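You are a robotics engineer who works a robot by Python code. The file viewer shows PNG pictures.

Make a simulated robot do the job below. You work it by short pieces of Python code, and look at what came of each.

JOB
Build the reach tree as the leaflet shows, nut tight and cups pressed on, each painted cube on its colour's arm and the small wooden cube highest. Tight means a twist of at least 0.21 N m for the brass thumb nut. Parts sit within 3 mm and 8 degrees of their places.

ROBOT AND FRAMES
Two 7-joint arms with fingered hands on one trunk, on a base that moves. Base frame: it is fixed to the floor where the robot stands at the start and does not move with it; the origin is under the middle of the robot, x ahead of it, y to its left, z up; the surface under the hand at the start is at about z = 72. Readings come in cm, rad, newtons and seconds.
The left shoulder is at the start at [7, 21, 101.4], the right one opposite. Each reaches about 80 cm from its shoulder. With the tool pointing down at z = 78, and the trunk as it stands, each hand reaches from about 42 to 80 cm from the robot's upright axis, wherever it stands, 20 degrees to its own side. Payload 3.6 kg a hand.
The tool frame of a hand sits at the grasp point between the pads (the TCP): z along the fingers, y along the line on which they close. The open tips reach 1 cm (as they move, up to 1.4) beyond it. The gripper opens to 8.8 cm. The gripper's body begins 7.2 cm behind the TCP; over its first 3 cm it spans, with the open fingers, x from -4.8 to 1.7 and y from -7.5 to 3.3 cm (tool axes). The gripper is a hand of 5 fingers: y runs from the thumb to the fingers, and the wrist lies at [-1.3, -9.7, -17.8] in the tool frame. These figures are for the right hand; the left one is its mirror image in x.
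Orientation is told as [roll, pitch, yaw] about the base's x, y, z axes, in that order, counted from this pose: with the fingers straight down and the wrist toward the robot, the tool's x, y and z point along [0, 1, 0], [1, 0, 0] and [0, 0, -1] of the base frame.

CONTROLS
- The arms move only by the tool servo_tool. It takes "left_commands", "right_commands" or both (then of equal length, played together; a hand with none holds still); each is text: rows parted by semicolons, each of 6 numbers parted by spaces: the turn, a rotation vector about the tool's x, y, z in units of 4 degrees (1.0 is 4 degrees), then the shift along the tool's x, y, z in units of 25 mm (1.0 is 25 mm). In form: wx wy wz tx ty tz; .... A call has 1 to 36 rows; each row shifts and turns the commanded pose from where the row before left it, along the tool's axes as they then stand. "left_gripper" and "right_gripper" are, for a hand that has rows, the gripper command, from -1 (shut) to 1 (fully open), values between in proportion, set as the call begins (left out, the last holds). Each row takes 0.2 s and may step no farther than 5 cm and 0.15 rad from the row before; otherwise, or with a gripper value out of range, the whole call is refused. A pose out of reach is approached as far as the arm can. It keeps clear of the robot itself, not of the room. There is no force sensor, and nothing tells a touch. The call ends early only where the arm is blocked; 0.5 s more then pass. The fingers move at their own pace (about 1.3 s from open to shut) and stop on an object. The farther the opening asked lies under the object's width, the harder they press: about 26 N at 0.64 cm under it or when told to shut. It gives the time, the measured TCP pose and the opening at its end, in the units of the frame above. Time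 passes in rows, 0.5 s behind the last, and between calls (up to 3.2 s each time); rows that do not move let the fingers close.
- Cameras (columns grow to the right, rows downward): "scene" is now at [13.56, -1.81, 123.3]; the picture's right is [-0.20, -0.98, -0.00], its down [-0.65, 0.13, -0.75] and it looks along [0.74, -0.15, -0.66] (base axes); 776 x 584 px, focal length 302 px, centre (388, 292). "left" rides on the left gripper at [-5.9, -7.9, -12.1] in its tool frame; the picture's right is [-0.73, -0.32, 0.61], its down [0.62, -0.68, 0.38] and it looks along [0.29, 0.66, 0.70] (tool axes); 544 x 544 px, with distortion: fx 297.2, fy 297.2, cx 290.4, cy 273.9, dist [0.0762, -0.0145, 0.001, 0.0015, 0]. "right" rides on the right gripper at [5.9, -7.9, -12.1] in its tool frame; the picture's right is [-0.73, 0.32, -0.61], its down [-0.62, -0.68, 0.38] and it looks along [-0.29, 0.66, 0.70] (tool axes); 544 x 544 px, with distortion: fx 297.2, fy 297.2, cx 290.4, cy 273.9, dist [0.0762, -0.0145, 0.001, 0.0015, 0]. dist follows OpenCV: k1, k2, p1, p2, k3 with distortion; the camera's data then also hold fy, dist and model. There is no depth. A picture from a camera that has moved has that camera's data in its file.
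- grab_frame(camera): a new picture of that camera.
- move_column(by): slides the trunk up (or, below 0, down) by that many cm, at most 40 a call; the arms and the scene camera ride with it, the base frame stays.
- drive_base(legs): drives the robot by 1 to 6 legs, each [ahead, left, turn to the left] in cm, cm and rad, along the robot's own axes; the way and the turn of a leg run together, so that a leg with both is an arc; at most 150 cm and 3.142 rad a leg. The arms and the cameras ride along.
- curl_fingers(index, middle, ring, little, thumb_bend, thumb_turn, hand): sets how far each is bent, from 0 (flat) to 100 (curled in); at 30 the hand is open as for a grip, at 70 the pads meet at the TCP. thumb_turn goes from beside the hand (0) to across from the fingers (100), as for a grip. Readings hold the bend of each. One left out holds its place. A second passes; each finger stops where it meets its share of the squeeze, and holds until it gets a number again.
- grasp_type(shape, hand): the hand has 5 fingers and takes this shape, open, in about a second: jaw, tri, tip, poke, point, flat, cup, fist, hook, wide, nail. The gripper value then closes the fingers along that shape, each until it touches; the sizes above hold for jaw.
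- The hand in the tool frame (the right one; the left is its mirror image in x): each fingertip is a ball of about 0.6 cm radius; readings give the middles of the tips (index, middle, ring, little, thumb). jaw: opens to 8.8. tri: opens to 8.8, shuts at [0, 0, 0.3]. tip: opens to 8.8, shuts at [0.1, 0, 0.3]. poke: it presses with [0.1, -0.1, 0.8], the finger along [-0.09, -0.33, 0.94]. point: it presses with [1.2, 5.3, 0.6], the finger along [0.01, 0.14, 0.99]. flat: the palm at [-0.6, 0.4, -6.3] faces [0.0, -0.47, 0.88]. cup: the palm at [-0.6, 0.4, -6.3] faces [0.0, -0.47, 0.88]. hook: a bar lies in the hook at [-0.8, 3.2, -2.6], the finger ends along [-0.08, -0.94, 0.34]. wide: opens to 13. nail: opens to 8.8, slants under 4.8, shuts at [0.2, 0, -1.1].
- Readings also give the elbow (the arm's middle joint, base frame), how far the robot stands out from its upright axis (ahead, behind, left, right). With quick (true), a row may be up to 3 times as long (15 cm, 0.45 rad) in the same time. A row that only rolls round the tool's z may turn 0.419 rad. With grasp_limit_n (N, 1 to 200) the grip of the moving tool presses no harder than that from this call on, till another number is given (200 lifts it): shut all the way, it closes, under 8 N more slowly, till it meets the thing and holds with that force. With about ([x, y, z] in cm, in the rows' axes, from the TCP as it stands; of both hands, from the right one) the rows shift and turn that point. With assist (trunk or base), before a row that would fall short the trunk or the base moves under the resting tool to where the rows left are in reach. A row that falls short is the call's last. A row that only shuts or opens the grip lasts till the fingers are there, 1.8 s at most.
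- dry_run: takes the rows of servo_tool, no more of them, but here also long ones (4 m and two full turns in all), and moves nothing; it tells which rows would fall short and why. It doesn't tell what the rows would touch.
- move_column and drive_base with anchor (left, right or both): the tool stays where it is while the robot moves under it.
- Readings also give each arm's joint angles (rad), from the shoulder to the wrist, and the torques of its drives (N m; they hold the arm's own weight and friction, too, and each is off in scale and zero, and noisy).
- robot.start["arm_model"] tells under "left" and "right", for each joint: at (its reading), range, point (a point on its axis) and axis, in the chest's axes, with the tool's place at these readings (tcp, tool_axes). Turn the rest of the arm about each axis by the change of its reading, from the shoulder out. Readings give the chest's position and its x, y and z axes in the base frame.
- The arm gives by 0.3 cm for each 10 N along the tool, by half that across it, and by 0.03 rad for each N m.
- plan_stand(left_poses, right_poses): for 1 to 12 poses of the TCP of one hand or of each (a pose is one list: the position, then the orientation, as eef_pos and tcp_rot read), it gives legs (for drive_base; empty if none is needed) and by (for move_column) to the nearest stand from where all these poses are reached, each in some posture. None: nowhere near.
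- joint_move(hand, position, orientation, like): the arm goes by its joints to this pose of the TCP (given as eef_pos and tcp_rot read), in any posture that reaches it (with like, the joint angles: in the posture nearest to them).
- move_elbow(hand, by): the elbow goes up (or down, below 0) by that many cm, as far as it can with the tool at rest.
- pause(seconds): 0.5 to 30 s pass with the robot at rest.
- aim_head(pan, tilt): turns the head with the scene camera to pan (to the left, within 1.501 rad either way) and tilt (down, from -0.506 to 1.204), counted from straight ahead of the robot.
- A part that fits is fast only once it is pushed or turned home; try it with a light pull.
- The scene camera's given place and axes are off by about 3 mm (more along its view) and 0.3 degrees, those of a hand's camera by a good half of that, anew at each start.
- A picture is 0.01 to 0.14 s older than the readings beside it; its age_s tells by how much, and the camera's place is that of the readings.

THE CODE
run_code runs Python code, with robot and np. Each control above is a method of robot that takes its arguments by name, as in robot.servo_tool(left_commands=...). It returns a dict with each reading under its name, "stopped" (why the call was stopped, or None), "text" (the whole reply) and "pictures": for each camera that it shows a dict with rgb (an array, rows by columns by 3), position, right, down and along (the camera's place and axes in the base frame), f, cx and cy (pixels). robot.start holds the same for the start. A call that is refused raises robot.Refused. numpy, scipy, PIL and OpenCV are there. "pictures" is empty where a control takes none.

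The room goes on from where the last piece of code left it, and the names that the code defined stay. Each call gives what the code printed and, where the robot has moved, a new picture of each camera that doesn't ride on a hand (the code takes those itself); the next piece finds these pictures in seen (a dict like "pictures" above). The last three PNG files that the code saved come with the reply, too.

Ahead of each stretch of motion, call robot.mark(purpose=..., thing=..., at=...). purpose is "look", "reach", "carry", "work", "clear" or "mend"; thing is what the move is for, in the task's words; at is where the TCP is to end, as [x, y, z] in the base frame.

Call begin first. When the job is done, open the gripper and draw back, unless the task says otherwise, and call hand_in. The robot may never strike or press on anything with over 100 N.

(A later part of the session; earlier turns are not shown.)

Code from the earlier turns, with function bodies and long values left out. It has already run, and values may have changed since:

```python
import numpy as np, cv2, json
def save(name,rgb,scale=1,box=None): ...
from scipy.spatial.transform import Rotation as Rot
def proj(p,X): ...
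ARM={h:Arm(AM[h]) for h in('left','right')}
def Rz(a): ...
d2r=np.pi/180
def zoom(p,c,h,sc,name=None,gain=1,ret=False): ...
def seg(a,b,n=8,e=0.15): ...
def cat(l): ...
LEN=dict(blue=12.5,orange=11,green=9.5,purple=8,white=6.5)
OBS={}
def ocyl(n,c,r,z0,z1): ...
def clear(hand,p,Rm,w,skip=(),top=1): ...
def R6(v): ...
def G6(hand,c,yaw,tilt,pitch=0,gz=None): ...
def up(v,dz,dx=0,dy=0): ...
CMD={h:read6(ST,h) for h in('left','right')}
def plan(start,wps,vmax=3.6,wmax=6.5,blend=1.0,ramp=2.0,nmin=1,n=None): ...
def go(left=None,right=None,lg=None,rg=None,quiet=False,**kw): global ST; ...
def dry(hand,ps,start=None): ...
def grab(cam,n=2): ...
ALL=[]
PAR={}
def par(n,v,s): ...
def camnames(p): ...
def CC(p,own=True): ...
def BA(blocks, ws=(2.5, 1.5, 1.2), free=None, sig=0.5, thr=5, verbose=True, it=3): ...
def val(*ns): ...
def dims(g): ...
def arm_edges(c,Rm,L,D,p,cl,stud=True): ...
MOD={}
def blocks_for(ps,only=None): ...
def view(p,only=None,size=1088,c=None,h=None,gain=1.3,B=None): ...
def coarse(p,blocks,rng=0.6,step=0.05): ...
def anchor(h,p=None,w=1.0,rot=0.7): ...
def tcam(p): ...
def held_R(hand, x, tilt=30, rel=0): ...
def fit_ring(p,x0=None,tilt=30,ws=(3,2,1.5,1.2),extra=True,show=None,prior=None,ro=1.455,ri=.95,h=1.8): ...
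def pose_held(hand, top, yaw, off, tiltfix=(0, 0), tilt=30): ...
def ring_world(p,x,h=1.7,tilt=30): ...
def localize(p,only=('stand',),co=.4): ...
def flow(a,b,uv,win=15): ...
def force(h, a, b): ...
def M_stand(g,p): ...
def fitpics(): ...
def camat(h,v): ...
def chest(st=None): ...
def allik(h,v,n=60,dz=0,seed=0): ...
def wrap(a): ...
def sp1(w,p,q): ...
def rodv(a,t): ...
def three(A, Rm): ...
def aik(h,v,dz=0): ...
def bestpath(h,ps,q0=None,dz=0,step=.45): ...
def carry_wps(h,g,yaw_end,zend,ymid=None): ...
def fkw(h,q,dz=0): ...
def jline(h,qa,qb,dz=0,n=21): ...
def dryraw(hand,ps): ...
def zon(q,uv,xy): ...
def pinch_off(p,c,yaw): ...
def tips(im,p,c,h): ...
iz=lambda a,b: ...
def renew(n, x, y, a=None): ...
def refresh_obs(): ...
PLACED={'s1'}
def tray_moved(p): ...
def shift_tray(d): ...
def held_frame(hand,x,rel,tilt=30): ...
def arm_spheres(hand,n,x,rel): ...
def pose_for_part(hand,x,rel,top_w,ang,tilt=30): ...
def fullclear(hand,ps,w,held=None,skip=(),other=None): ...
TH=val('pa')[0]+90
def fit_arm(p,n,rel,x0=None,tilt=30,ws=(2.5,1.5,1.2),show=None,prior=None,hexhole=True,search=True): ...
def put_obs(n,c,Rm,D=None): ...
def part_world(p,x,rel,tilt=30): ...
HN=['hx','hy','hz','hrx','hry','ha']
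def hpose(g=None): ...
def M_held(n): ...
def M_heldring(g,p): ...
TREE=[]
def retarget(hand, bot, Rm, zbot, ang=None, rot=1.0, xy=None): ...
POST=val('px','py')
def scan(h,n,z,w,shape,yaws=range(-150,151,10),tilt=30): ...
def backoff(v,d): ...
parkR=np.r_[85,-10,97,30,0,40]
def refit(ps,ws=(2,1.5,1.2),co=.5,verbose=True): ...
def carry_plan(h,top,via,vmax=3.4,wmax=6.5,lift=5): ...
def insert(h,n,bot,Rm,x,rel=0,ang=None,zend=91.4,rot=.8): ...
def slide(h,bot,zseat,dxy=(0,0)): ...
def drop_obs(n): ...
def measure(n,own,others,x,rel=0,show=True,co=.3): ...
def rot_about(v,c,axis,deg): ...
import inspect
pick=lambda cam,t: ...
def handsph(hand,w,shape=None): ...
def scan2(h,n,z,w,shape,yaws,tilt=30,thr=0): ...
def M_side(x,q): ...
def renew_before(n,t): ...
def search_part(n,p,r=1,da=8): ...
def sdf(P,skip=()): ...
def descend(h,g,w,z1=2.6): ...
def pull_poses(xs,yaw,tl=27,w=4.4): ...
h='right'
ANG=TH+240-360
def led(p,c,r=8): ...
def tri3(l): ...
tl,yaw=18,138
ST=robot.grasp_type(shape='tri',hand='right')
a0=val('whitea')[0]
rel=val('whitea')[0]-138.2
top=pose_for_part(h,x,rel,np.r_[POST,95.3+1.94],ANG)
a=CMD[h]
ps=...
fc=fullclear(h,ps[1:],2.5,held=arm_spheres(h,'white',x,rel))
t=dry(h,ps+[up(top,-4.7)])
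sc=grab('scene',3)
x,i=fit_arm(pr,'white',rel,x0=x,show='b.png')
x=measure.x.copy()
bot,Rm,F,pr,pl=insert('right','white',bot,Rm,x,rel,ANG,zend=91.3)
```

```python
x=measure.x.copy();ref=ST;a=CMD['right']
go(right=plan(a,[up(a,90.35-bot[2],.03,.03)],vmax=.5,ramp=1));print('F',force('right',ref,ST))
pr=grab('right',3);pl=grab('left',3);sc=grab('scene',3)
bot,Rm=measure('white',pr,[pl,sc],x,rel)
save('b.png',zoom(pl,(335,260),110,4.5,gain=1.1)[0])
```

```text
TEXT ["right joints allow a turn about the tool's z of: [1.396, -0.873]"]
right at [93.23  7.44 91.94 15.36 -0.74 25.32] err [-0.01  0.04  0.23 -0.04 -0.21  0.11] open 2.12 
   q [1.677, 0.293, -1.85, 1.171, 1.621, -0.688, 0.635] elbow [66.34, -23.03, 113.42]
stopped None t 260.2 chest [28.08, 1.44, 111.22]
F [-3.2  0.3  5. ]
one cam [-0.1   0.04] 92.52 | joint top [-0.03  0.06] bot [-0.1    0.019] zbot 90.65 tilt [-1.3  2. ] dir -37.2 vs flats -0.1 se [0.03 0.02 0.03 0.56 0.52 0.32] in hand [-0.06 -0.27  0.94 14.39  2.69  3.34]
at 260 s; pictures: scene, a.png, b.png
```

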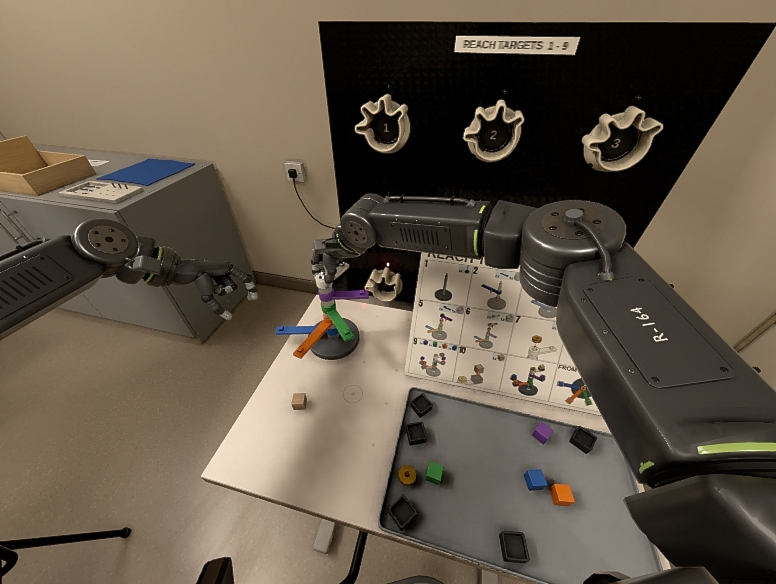

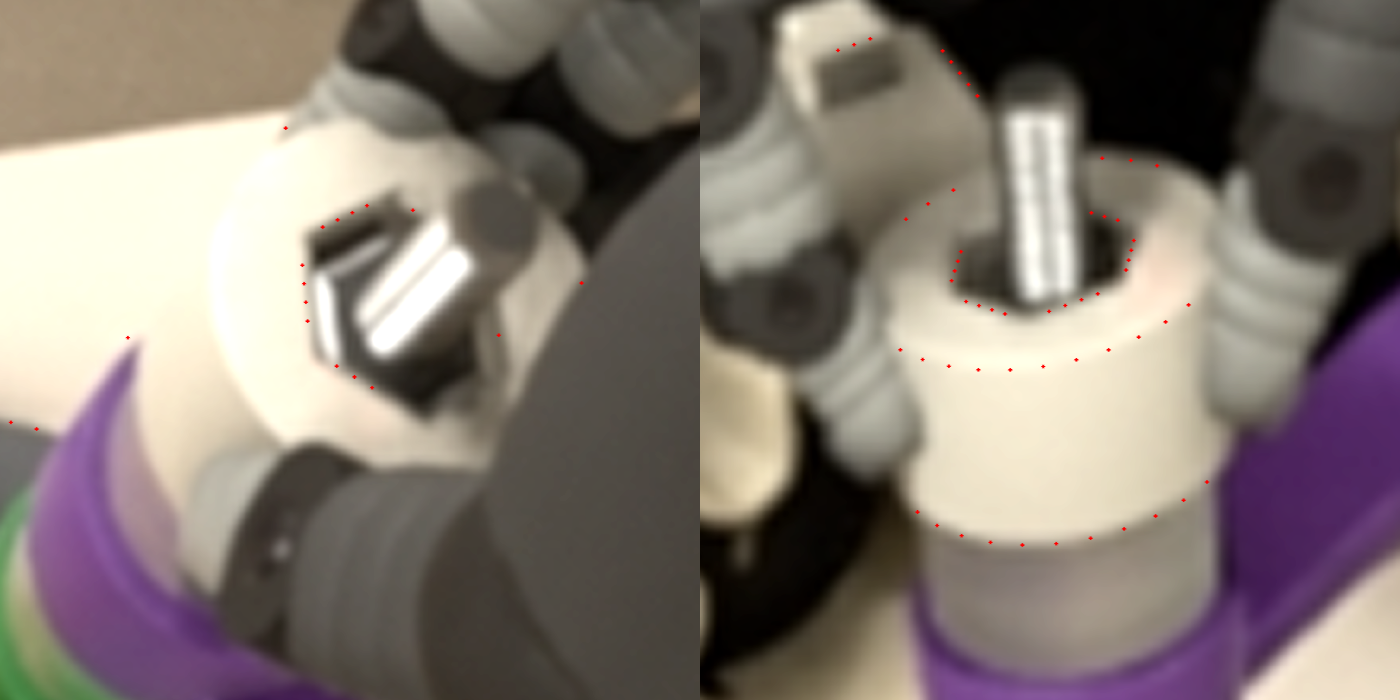

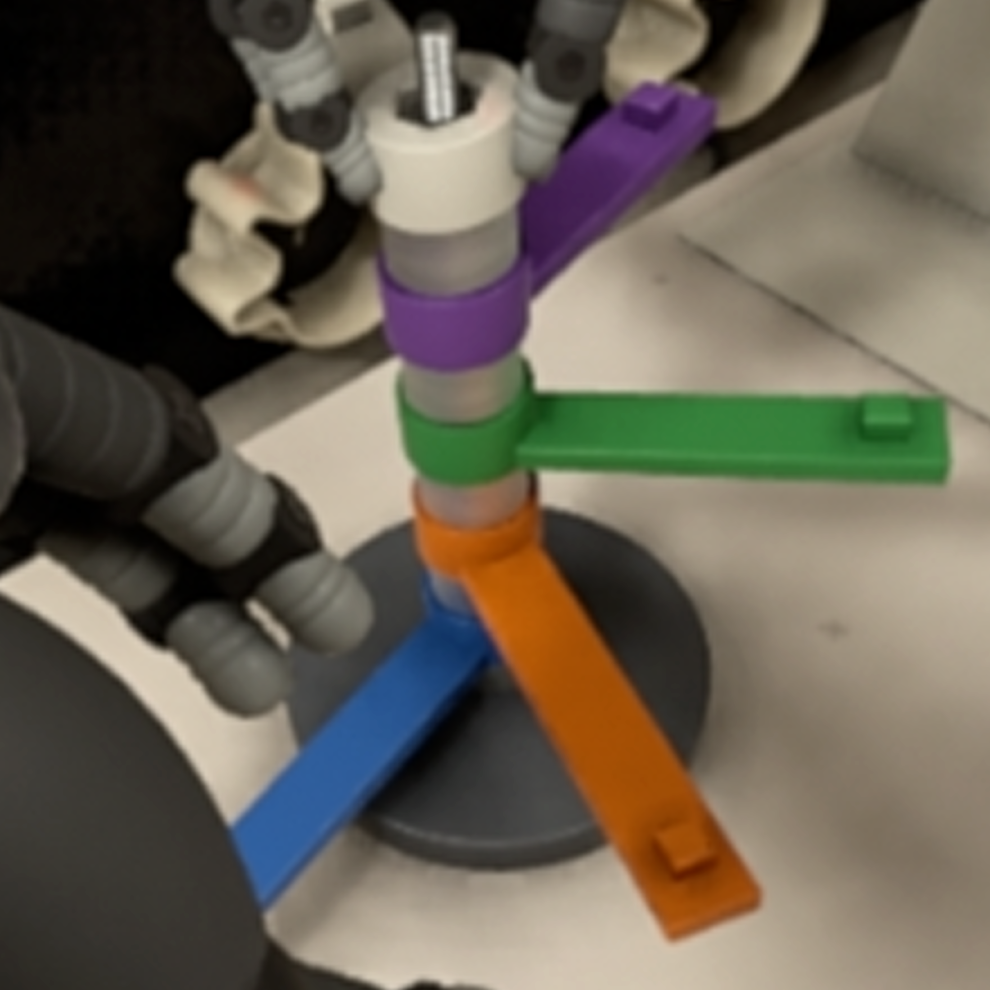

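```python
put_obs('white',np.r_[POST,90.6],Rz(ANG*d2r))
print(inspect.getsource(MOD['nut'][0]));print({k:np.round(v[0],3) for k,v in PAR.items() if k.startswith('n')})
ims=[]
cand=[]
for p in ALL:
    if p['cam']=='scene' or not p.get('st'):continue
    q=CC(p);X=np.r_[val('nutx','nuty'),73.0];d=X-q['position'];uv=proj(q,X)
    if d@q['along']>0 and 25<uv[0]<520 and 25<uv[1]<520:cand.append((np.linalg.norm(d),p['id'],p['cam'],p['st']['clock'],uv.round(),np.degrees(np.arcsin(-d[2]/np.linalg.norm(d))).round()))
for c in sorted(cand)[:14]:print(c)
for c in sorted(cand)[:12]:ims.append(zoom(ALL[c[1]],c[4],int(2.6*297/c[0]),1,gain=1.0)[0]);ims[-1]=cv2.resize(ims[-1],(360,360),interpolation=cv2.INTER_CUBIC)
save('a.png',np.vstack([np.hstack(ims[i:i+4]) for i in(0,4,8)]))
for h in('right','left'):
    A=ARM[h];print(h,A.rng.round(2).tolist(),'j7 axis in tool',(A.R.T@A.A[6]).round(2),(A.R.T@(A.P[6]-A.t)).round(1))
    for dz in(0,6,12):
        s=''
        for yaw in range(-180,181,15):
            o=aik(h,G6(h,np.r_[POST,93.5],yaw,0),dz);s+=f' {yaw}:{o[2].max():.1f}' if o is not None and len(o[0]) else ''
        print(dz,s)
```

```text
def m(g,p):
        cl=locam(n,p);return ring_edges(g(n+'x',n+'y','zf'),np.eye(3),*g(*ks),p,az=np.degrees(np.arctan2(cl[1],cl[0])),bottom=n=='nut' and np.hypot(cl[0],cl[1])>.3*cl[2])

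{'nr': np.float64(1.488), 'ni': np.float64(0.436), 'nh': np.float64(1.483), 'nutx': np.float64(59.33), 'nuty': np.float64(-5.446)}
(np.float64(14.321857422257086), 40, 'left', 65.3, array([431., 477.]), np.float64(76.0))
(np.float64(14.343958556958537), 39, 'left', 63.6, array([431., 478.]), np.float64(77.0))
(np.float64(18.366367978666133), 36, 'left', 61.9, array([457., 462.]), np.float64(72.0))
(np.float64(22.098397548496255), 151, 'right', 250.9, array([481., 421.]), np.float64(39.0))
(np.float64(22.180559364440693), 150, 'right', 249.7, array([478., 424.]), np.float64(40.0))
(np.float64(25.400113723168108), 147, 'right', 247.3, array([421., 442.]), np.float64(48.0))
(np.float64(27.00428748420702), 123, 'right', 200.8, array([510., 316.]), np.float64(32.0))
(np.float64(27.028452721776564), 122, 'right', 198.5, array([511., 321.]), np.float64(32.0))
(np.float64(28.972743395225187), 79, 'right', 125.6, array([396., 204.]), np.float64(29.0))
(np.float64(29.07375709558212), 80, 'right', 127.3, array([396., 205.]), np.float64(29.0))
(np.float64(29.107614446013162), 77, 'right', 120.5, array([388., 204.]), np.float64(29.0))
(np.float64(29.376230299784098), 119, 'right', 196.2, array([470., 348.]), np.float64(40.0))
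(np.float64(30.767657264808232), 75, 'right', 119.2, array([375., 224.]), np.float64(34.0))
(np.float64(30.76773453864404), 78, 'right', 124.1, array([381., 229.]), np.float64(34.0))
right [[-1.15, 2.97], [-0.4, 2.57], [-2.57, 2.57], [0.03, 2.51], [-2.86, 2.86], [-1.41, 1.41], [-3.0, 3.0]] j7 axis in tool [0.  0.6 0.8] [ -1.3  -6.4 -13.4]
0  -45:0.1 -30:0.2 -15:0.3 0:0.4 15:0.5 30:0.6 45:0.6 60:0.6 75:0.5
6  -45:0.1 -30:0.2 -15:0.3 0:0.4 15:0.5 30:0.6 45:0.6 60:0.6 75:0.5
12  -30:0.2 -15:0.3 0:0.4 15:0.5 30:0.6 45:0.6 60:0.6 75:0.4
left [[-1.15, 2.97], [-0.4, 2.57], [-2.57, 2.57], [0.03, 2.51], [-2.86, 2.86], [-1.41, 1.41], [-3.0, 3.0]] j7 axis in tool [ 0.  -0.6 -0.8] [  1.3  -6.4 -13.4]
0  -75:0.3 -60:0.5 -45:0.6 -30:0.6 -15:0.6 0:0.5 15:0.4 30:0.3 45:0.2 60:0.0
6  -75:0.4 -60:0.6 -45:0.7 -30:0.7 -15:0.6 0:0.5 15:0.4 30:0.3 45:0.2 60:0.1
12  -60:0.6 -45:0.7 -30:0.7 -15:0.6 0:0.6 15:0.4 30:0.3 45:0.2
at 260 s; pictures: a.png
```

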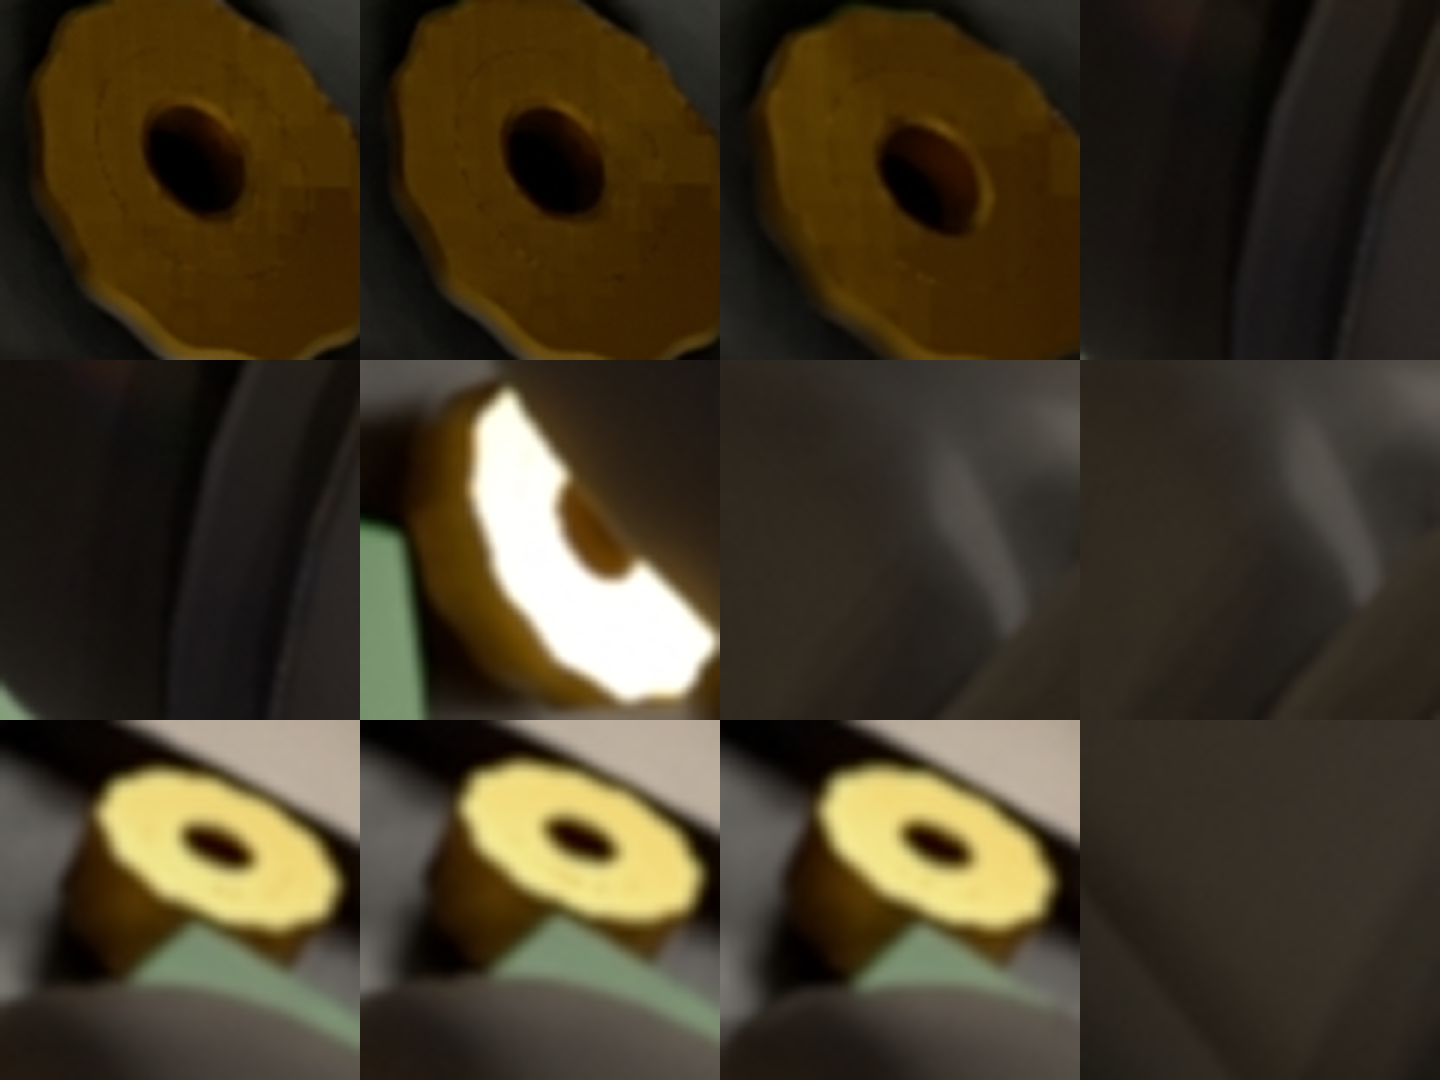

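```python
ocyl('nut',val('nutx','nuty'),1.55,72.3,73.8)
for h in('right','left'):
    for tilt in(0,8):scan2(h,'nut',73.25,3.8,'tri',range(-150,151,10),tilt,thr=.0)
print(OBS['rim1'],OBS['rim2'])
for yaw in(-20,0,20,40,60,75,85):
    print(yaw,dry('right',[up(CMD['right'],3),up(CMD['right'],5)]+plan(up(CMD['right'],5),[G6('right',np.r_[POST,96],yaw,0)])+[G6('right',np.r_[POST,93.3],yaw,0)])[:200])
```

```text
right nut tri 73.25 0 
right nut tri 73.25 8  130:0.03(c3/ind)
left nut tri 73.25 0  -60:0.05(k_green/ind) -50:0.49(c3/thu)
left nut tri 73.25 8  -60:0.24(k_green/ind) -50:0.59(c3/thu) -40:0.12(c3/thu)
('b', array([ 44.79650261, -18.52944642,  72.5       ]), array([[ 0.92169088,  0.38792514,  0.        ],
       [-0.38792514,  0.92169088,  0.        ],
       [ 0.        ,  0.        ,  1.        ]]), array([ 0.2 , 20.8 ,  0.55])) ('b', array([64.7236575 , -4.56624486, 72.5       ]), array([[ 0.92169088,  0.38792514,  0.        ],
       [-0.38792514,  0.92169088,  0.        ],
       [ 0.        ,  0.        ,  1.        ]]), array([13.1 ,  0.2 ,  0.55]))
-20 every row is in reach
0 every row is in reach
20 every row is in reach
40 every row is in reach
60 every row is in reach
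75 every row is in reach
85 every row is in reach
at 260 s; pictures: scene
```

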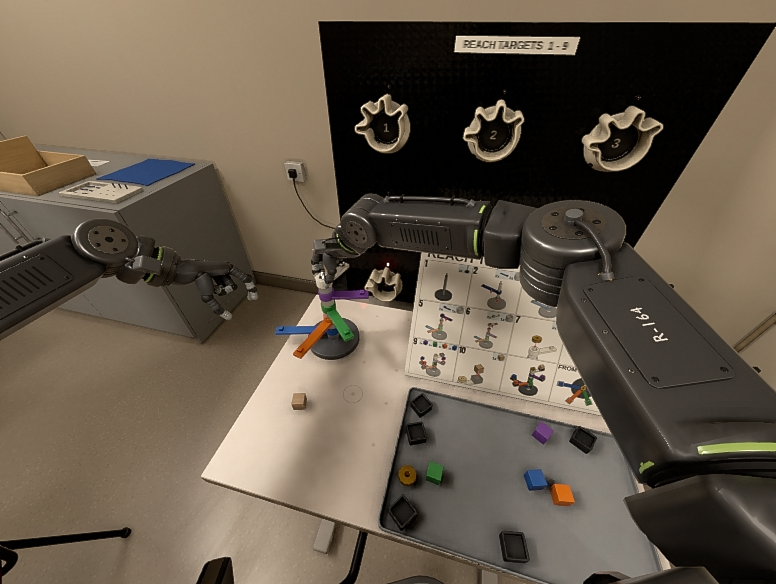

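```python
anchor('right',pr);a=CMD['right'];b=backoff(a,5.5)
yaw,tl=-51,4;g=G6('left',(*val('nutx','nuty'),73.25),yaw,tl);pre=up(g,3.2)
psL=plan(CMD['left'],[np.r_[71,9,89,-15,0,-42],up(pre,2.5),pre],blend=.9,ramp=2.5)
psR=plan(a,[b,parkR],vmax=2.5,blend=.8,n=len(psL))
print(len(psL),fullclear('left',psL,3.8,other=psR),fullclear('right',psR,4.4,skip=('white_hub',),other=psL))
top=G6('left',np.r_[POST,95.0+.9],45,tl)
back=plan(g,[up(g,6),np.r_[75,2,93,-tl,0,0],up(top,2,-2,-1),top],vmax=4,wmax=7.5,blend=.8,ramp=.1)
turn=[G6('left',np.r_[POST,94],y,tl) for y in(35,15,-5,-25,-45,-65,-75)]
print(dry('right',psR));print(dry('left',psL+[g]))
o,c=bestpath('left',psL+[g]+back+turn,np.array(ST['left_joint angles']));print(c,None if o is None else (o[len(psL)].round(2),o[-1].round(2),o[:,-1].min().round(2),o[:,9].min()))
print(clear('left',g[:3],R6(g),3.8,top=6))
```

```text
anchor right [-0.03 -0.03  0.19 -0.02 -0.23  0.09]
15 [(1.59, 'k_green', 'index', 14), (1.91, 'c3', 'thumb', 14), (1.92, 'nut', 'nail', 14), (2.93, 'rim2', 'thumb', 14), (3.19, 'c2', 'index', 14)] [(0.66, 'white_bar', 'index', 0), (1.19, 't_s5', 'thumb', 0), (1.27, 'post', 'thumb', 0), (1.79, 'stub', 'thumb', 0), (2.4, 'purple_hub', 'nail', 0)]
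every row is in reach
every row is in reach
no pose at 38 None
[(0.18, 'table', 'nail'), (0.34, 'nut', 'thumb'), (0.58, 'k_green', 'index'), (0.62, 'c3', 'thumb'), (0.75, 'rim2', 'thumb'), (1.83, 'c2', 'index')]
at 260 s; pictures: scene
```

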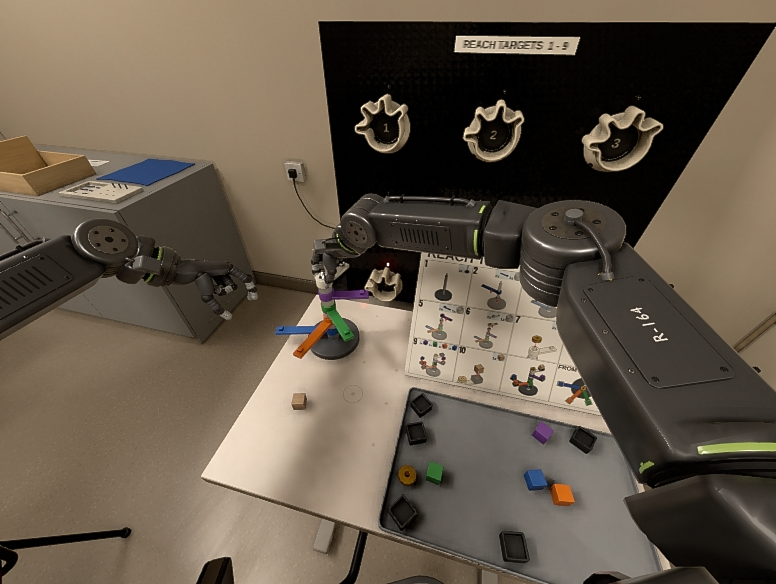

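```python
o,c=bestpath('left',psL+[g]+back+turn[:-1],np.array(ST['left_joint angles']));print(c,None if o is None else (o[len(psL)].round(2),o[-1].round(2),o[:,-1].min().round(2),o[:,9].min()))
robot.mark(purpose='clear',thing='white arm',at=list(b[:3]))
go(right=[CMD['right']],rg=4.4,quiet=True)
STACK=92.6
robot.mark(purpose='reach',thing='brass thumb nut',at=list(g[:3]))
go(left=psL,right=psR,lg=3.8)
pr=grab('right',3);pl=grab('left',3);sc=grab('scene',3)
refit([pl,sc,pr]);print(val('nutx','nuty','nr','ni','nh'))
im=view(pl,size=1088,c=(272,272),h=272);save('a.png',tips(im,pl,(272,272),272))
save('b.png',pr['rgb'],1.8)
```

```text
broken at 36/38 None
TEXT ["right joints allow a turn about the tool's z of: [1.396, -0.873]"]
TEXT ["left joints allow a turn about the tool's z of: [0.873, -1.571]", "right joints allow a turn about the tool's z of: [1.92, -0.873]"]
left at [ 59.31  -5.49  76.86  -4.01   0.06 -50.76] err [-0.04 -0.06  0.11 -0.01  0.06  0.24] open 3.8 
   q [1.234, 0.312, -1.902, 2.15, 0.482, -1.04, 1.208] elbow [61.04, 31.84, 100.77]
right at [ 85.13 -10.01  96.8   29.97   0.11  39.99] err [ 0.13 -0.01 -0.2  -0.03  0.11 -0.01] open 4.41 
   q [1.566, 0.888, -1.557, 1.492, 2.1, -0.949, -0.021] elbow [59.09, -39.59, 111.56]
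stopped None t 265.9 chest [28.23, 1.31, 111.62]
BA n 616 sd 0.229
left own [ 0.1  -0.06  0.01  0.07 -0.1  -0.1 ] tool [ 59.18  -5.59  76.88  -4.01   0.12 -50.86] cmd [ 59.35  -5.43  76.75  -4.     0.   -51.  ]
right own [-0.05  0.01  0.09 -0.05  0.04 -0.07] tool [ 85.15 -10.05  96.82  30.     0.09  39.86] cmd [ 85. -10.  97.  30.   0.  40.]
[59.32860961 -5.42952357  1.50166141  0.42580267  1.48217774]
at 266 s; pictures: scene, a.png, b.png
```

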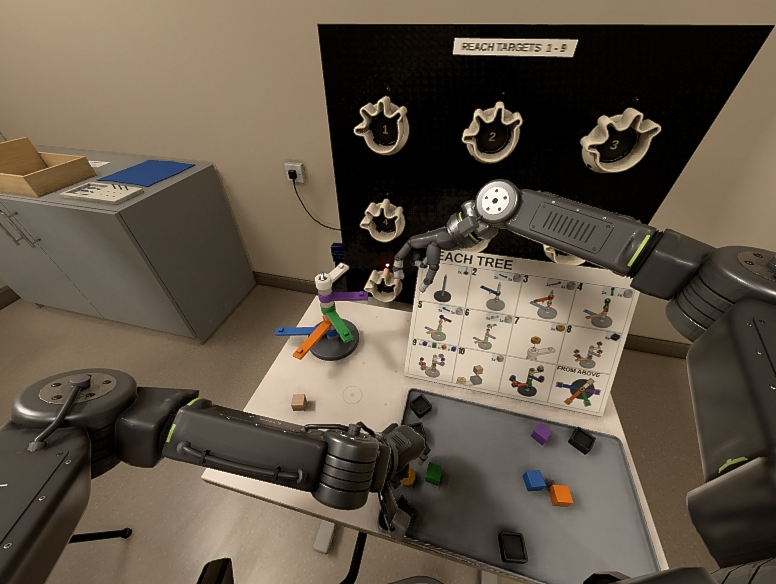

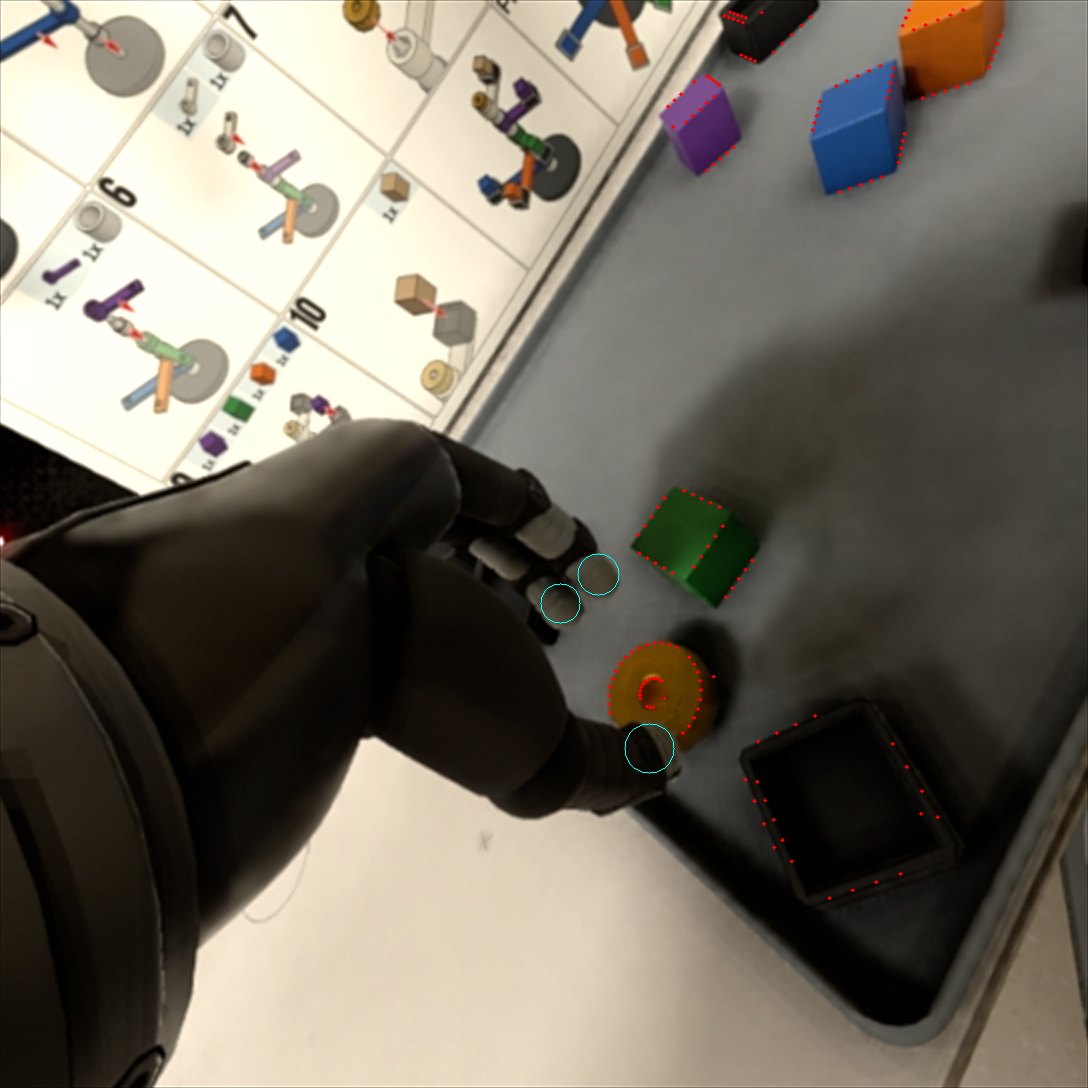

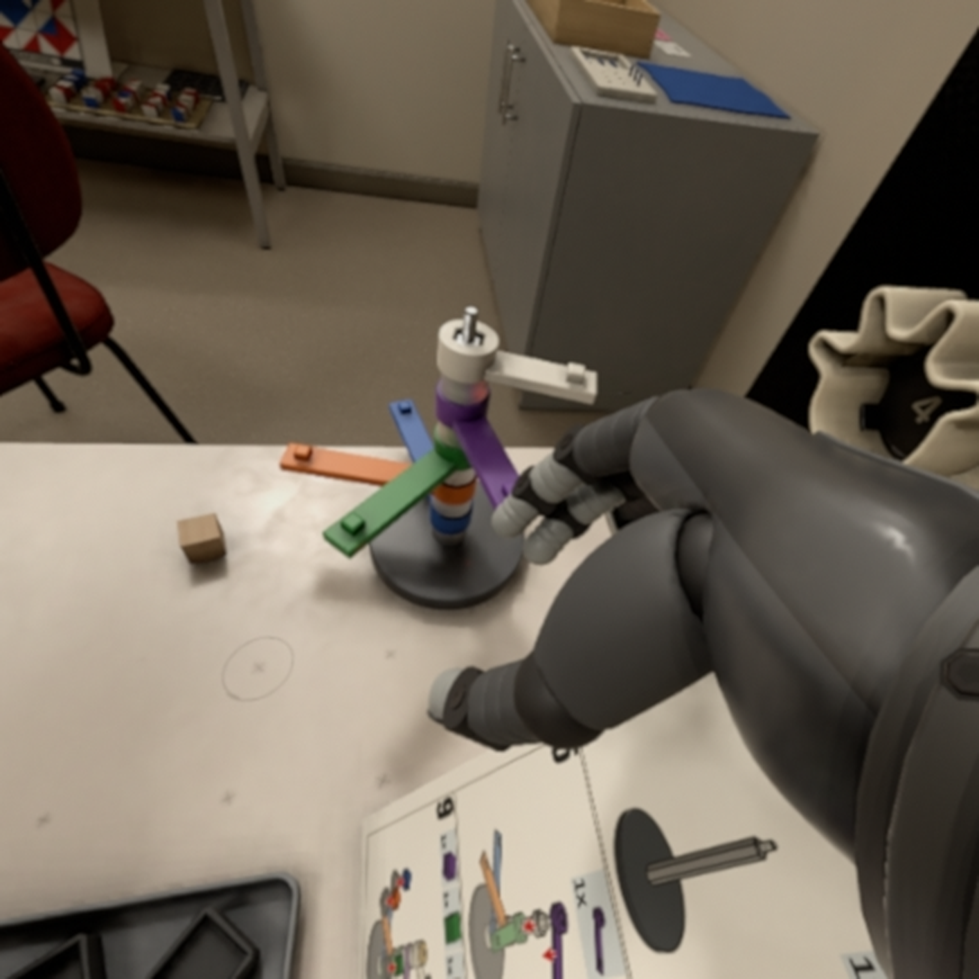

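```python
anchor('left',pl)
g=G6('left',(*val('nutx','nuty'),73.18),yaw,tl)
ps=plan(CMD['left'],[up(g,1.8),g],vmax=1.0,ramp=1.5,blend=.4);ref=ST
go(left=ps);print('F',force('left',ref,ST))
pl=grab('left',4);pl['zlo']=STACK+.4
localize(pl,only=('k_green','k_blue','k_orange','k_purple','c3','nut'))
print(pinch_off(pl,np.r_[val('nutx','nuty'),73.78],yaw),ST['left_fingertips'])
im=view(pl,size=1000,c=(300,320),h=100,gain=2);save('a.png',tips(im,pl,(300,320),100))
```

```text
anchor left [-0.12 -0.13  0.12 -0.01  0.1   0.17]
TEXT ["left joints allow a turn about the tool's z of: [0.873, -0.524]"]
left at [ 59.7   -5.29  73.35  -4.01   0.06 -50.76] err [ 0.36  0.13 -0.13 -0.01  0.06  0.24] open 3.8 
   q [1.178, 0.312, -1.948, 2.075, 0.405, -0.977, 1.21] elbow [60.11, 31.48, 98.88]
stopped None t 267.4 chest [28.23, 1.31, 111.62]
F [-0.2  1.3  2. ]
loc n 95 sd 0.44 own [-0.    0.04 -0.01  0.06 -0.03 -0.05] tool [ 59.42  -5.39  73.52  -3.92   0.03 -50.89] cmd [ 59.34  -5.42  73.48  -4.     0.   -51.  ]
[-0.03 -0.08  0.56] [[-0.72, 2.52, 0.35], [0.76, 2.46, 0.33], [2.05, -0.62, -4.71], [2.93, -0.64, -5.24], [0.0, -2.5, 0.32]]
at 267 s; pictures: scene, a.png
```

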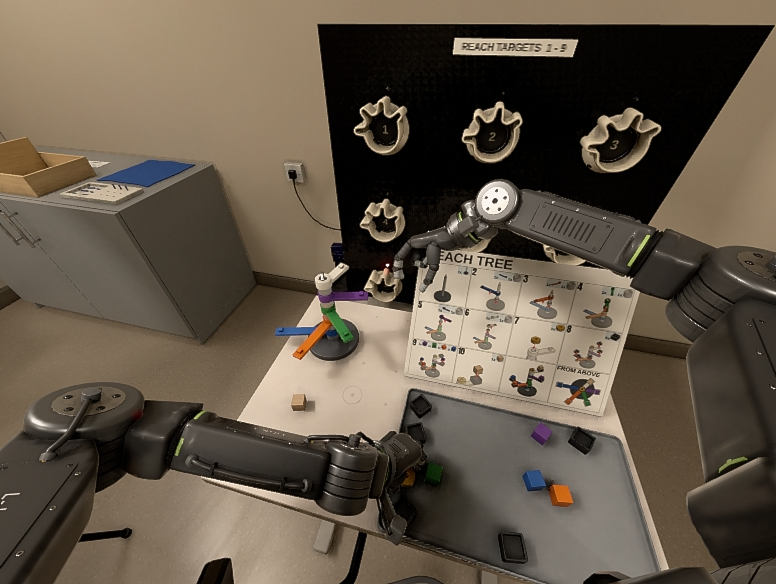

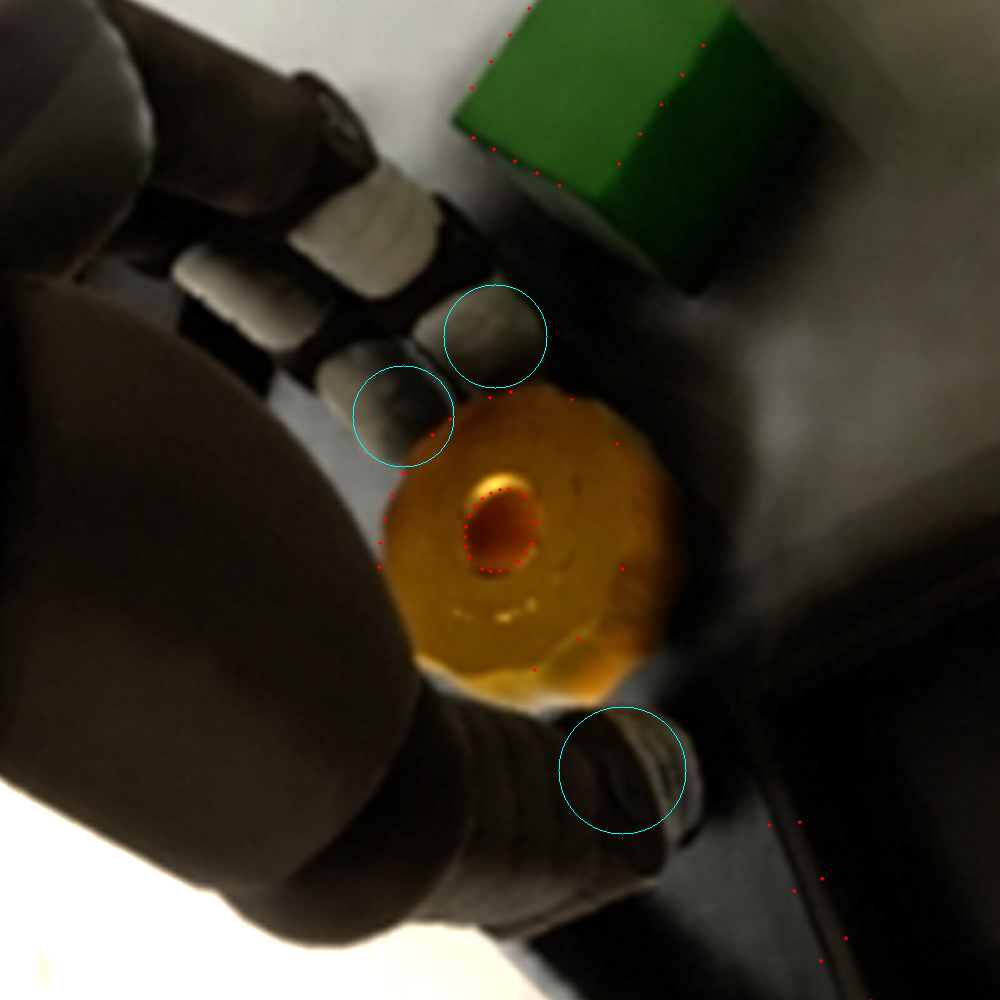

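```python
go(left=[CMD['left']],lg=0,grasp_limit_n=14,quiet=True);print(ST['left_opening'],ST['left_fingertips'])
p0=grab('left',4)
assert 2.2<ST['left_opening']<3.1
OBS.pop('nut');PLACED.add('nut')
robot.mark(purpose='carry',thing='brass thumb nut',at=[93.15,7.3,95.3])
go(left=plan(CMD['left'],[up(CMD['left'],4)],vmax=1.6,ramp=2));print(ST['left_fingertips'])
pl=grab('left',4)
save('a.png',np.hstack([tips(zoom(p,(300,320),60,6,gain=1.8)[0],p,(300,320),60) for p in(p0,pl)]))
print(HN)
```

```text
TEXT ["left joints allow a turn about the tool's z of: [0.873, -0.524]"]
2.62 [[-0.65, 1.87, 0.3], [0.79, 1.63, 0.39], [2.12, -0.53, -4.85], [2.93, -0.67, -5.41], [-0.04, -1.89, 0.23]]
TEXT ["left joints allow a turn about the tool's z of: [0.698, -1.571]"]
left at [ 59.44  -5.25  77.33  -3.95   0.11 -51.45] err [ 0.1   0.17 -0.15  0.05  0.11 -0.45] open 2.49 
   q [1.265, 0.321, -1.908, 2.166, 0.503, -1.028, 1.21] elbow [61.0, 31.9, 101.64]
stopped None t 270.3 chest [28.13, 1.49, 111.47]
[[-0.76, 1.77, 0.21], [0.74, 1.71, 0.3], [2.13, -0.39, -5.53], [3.11, -0.54, -5.85], [-0.04, -1.89, 0.23]]
['hx', 'hy', 'hz', 'hrx', 'hry', 'ha']
at 270 s; pictures: scene, a.png
```

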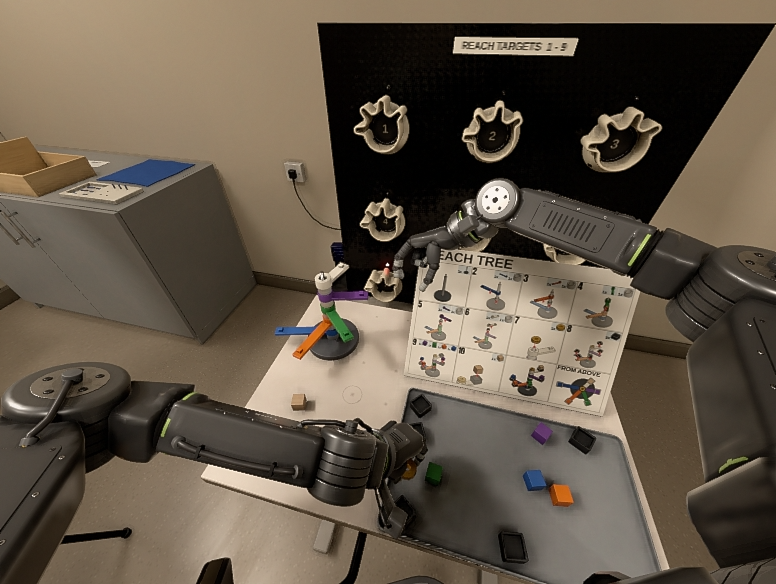

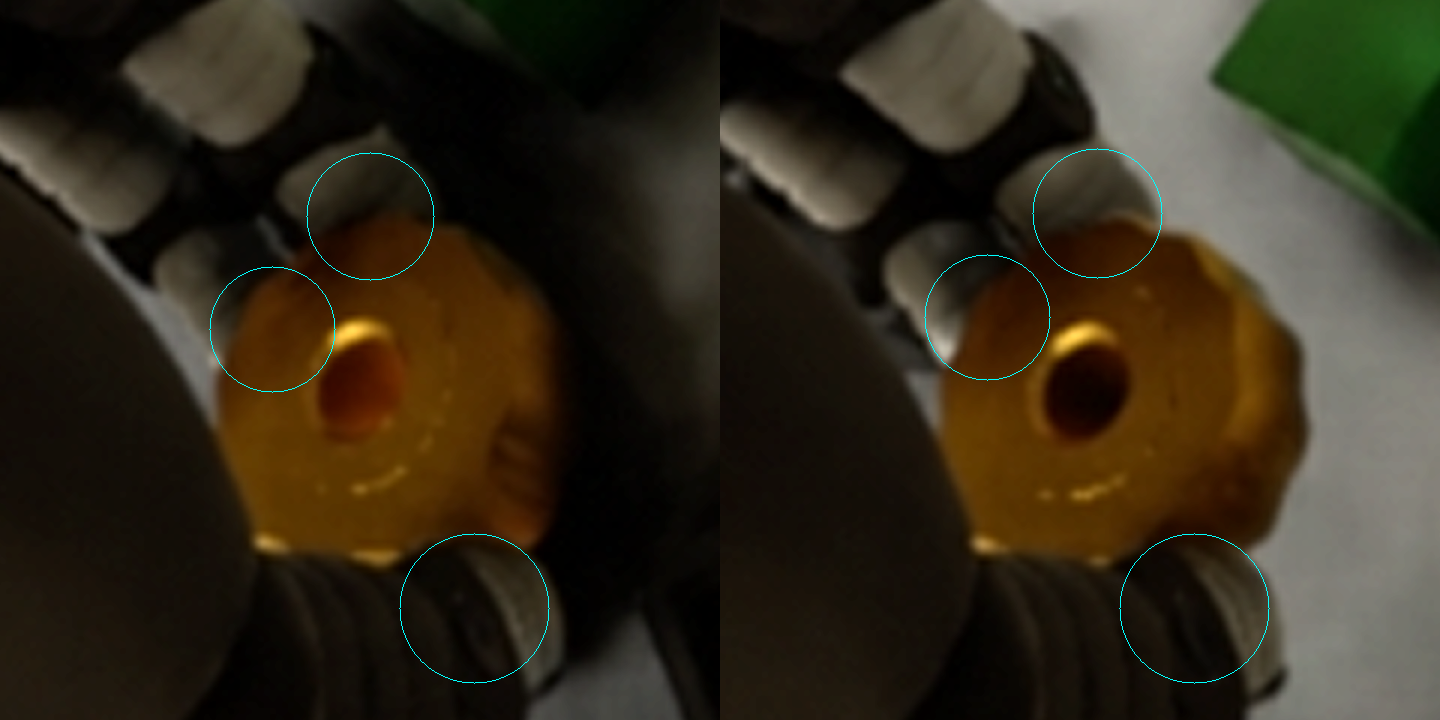

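```python
ORD=['blue','orange','green','purple','white'];Z0=dict(zip(ORD,[75.3,79.1,82.95,86.8,90.6]));A0={n:TH+60*k for k,n in enumerate(ORD)}
def tpose(n,g=None):
    g=g or (lambda *k:val(*k));v=g(n+'X',n+'Y',n+'Z',n+'A',n+'P',n+'Q');cx,cy=g('px','py')
    return np.array([cx+v[0],cy+v[1],v[2]]),Rz(v[3]*d2r)@Rot.from_euler('yx',[v[4]*d2r,v[5]*d2r]).as_matrix()
def M_tree(n):
    def m(g,p):
        c,Rm=tpose(n,g);cl=Rz(PAR[n+'A'][1]*d2r).T@(p['position']-np.r_[POST,PAR[n+'Z'][1]]);D=dims(g)
        P,T=arm_edges(c,Rm,LEN[n],D,p,cl,stud=not p.get('nostud',{}).get(n))
        e=[(P[:36],T[:36]),(P[60:],T[60:])] if n=='white' else [(P[60:],T[60:])]
        if np.hypot(cl[0],cl[1])>.6*cl[2]:
            az=np.degrees(np.arctan2(cl[1],cl[0]))
            for s in(1,-1):
                t=(az+s*88)*d2r;u=D['R']*np.array([np.cos(t),np.sin(t),0]);e.append(seg(c+Rm@(u+[0,0,.8]),c+Rm@(u+[0,0,1.8]),5))
        return cat(e)
    return m
def tree_par():
    for n in ORD:
        old=[PAR[n+k][0] for k in 'XYZAPQ'] if n+'X' in PAR else [0,0,Z0[n],A0[n],1,0]
        for k,v,s in zip('XYZAPQ',[0,0,Z0[n],A0[n],1,0],[.04,.04,.1,3,2,1.5]):par(n+k,v,s)
        for k,v in zip('XYZAPQ',old):PAR[n+k][0]=v
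tree_par()
for n in ORD:MOD['T'+n]=(M_tree(n),(n+'_hub',n+'_bar',n+'_stud'))
TREE[:]=['T'+n for n in ORD]
def tree_obs():
    for n in ORD:put_obs(n,*tpose(n))
def fit_tree(ps,extra=(),free2=(),ws=(2.5,1.5,1.2),co=.3,verbose=True):
    for p in ps:
        p['zlo']=99
        bl=blocks_for([p],['stand']+TREE);ow=camnames(p)[1]
        if co:coarse(p,bl,co)
        BA(bl,ws=(2,),free=lambda k:k in ow,verbose=False)
    ow=sum((camnames(p)[1] for p in ps),[]);tn=[n+k for n in ORD for k in 'XYZAPQ']
    BA(blocks_for(ps,['stand','k_wood']+TREE)+list(extra),ws=ws,free=lambda k:k in ow or k in tn or k in free2,verbose=verbose);tree_obs()
    if verbose:
        for n in ORD:c,Rm=tpose(n);print(n,val(*[n+k for k in 'XYZAPQ']).round(2),'dA',round(val(n+'A')[0]-A0[n],1),'stud top',(c+Rm@[LEN[n],0,1.35]).round(2),'se',np.round([BA.se.get(n+k,0) for k in 'ZAP'],2))
pr=grab('right',4);sc=grab('scene',4);p260=pick('left',260.2);p247=pick('left',247.3)
for p in(p260,p247):p['obs']=dict(p['obs']);p['hide_top']=True
p260['obs']={k:v for k,v in p260['obs'].items() if not k.startswith('hwhite')}
fit_tree([pr,sc,p247])
save('a.png',np.hstack([view(pr,size=750,c=(245,245),h=100),view(p247,size=750,c=(345,265),h=110)]))
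```

```text
BA n 962 sd 0.268
blue [ 0.02  0.05 75.45 84.37 -0.35  1.29] dA 1.4 stud top [94.43 19.78 76.87] se [0.04 0.18 0.22]
orange [ -0.02   0.01  79.26 144.65  -0.02   1.  ] dA 1.7 stud top [84.17 13.7  80.61] se [0.03 0.12 0.21]
green [  0.05  -0.02  83.06 203.62   0.66  -0.46] dA 0.7 stud top [84.48  3.46 84.3 ] se [0.03 0.15 0.2 ]
purple [  0.    -0.    86.91 264.05   0.91   0.15] dA 1.1 stud top [92.32 -0.68 88.13] se [0.03 0.23 0.23]
white [  0.02  -0.01  90.67 322.2    0.77   0.95] dA -0.7 stud top [98.3   3.28 91.93] se [0.03 0.43 0.31]
at 270 s; pictures: a.png
```

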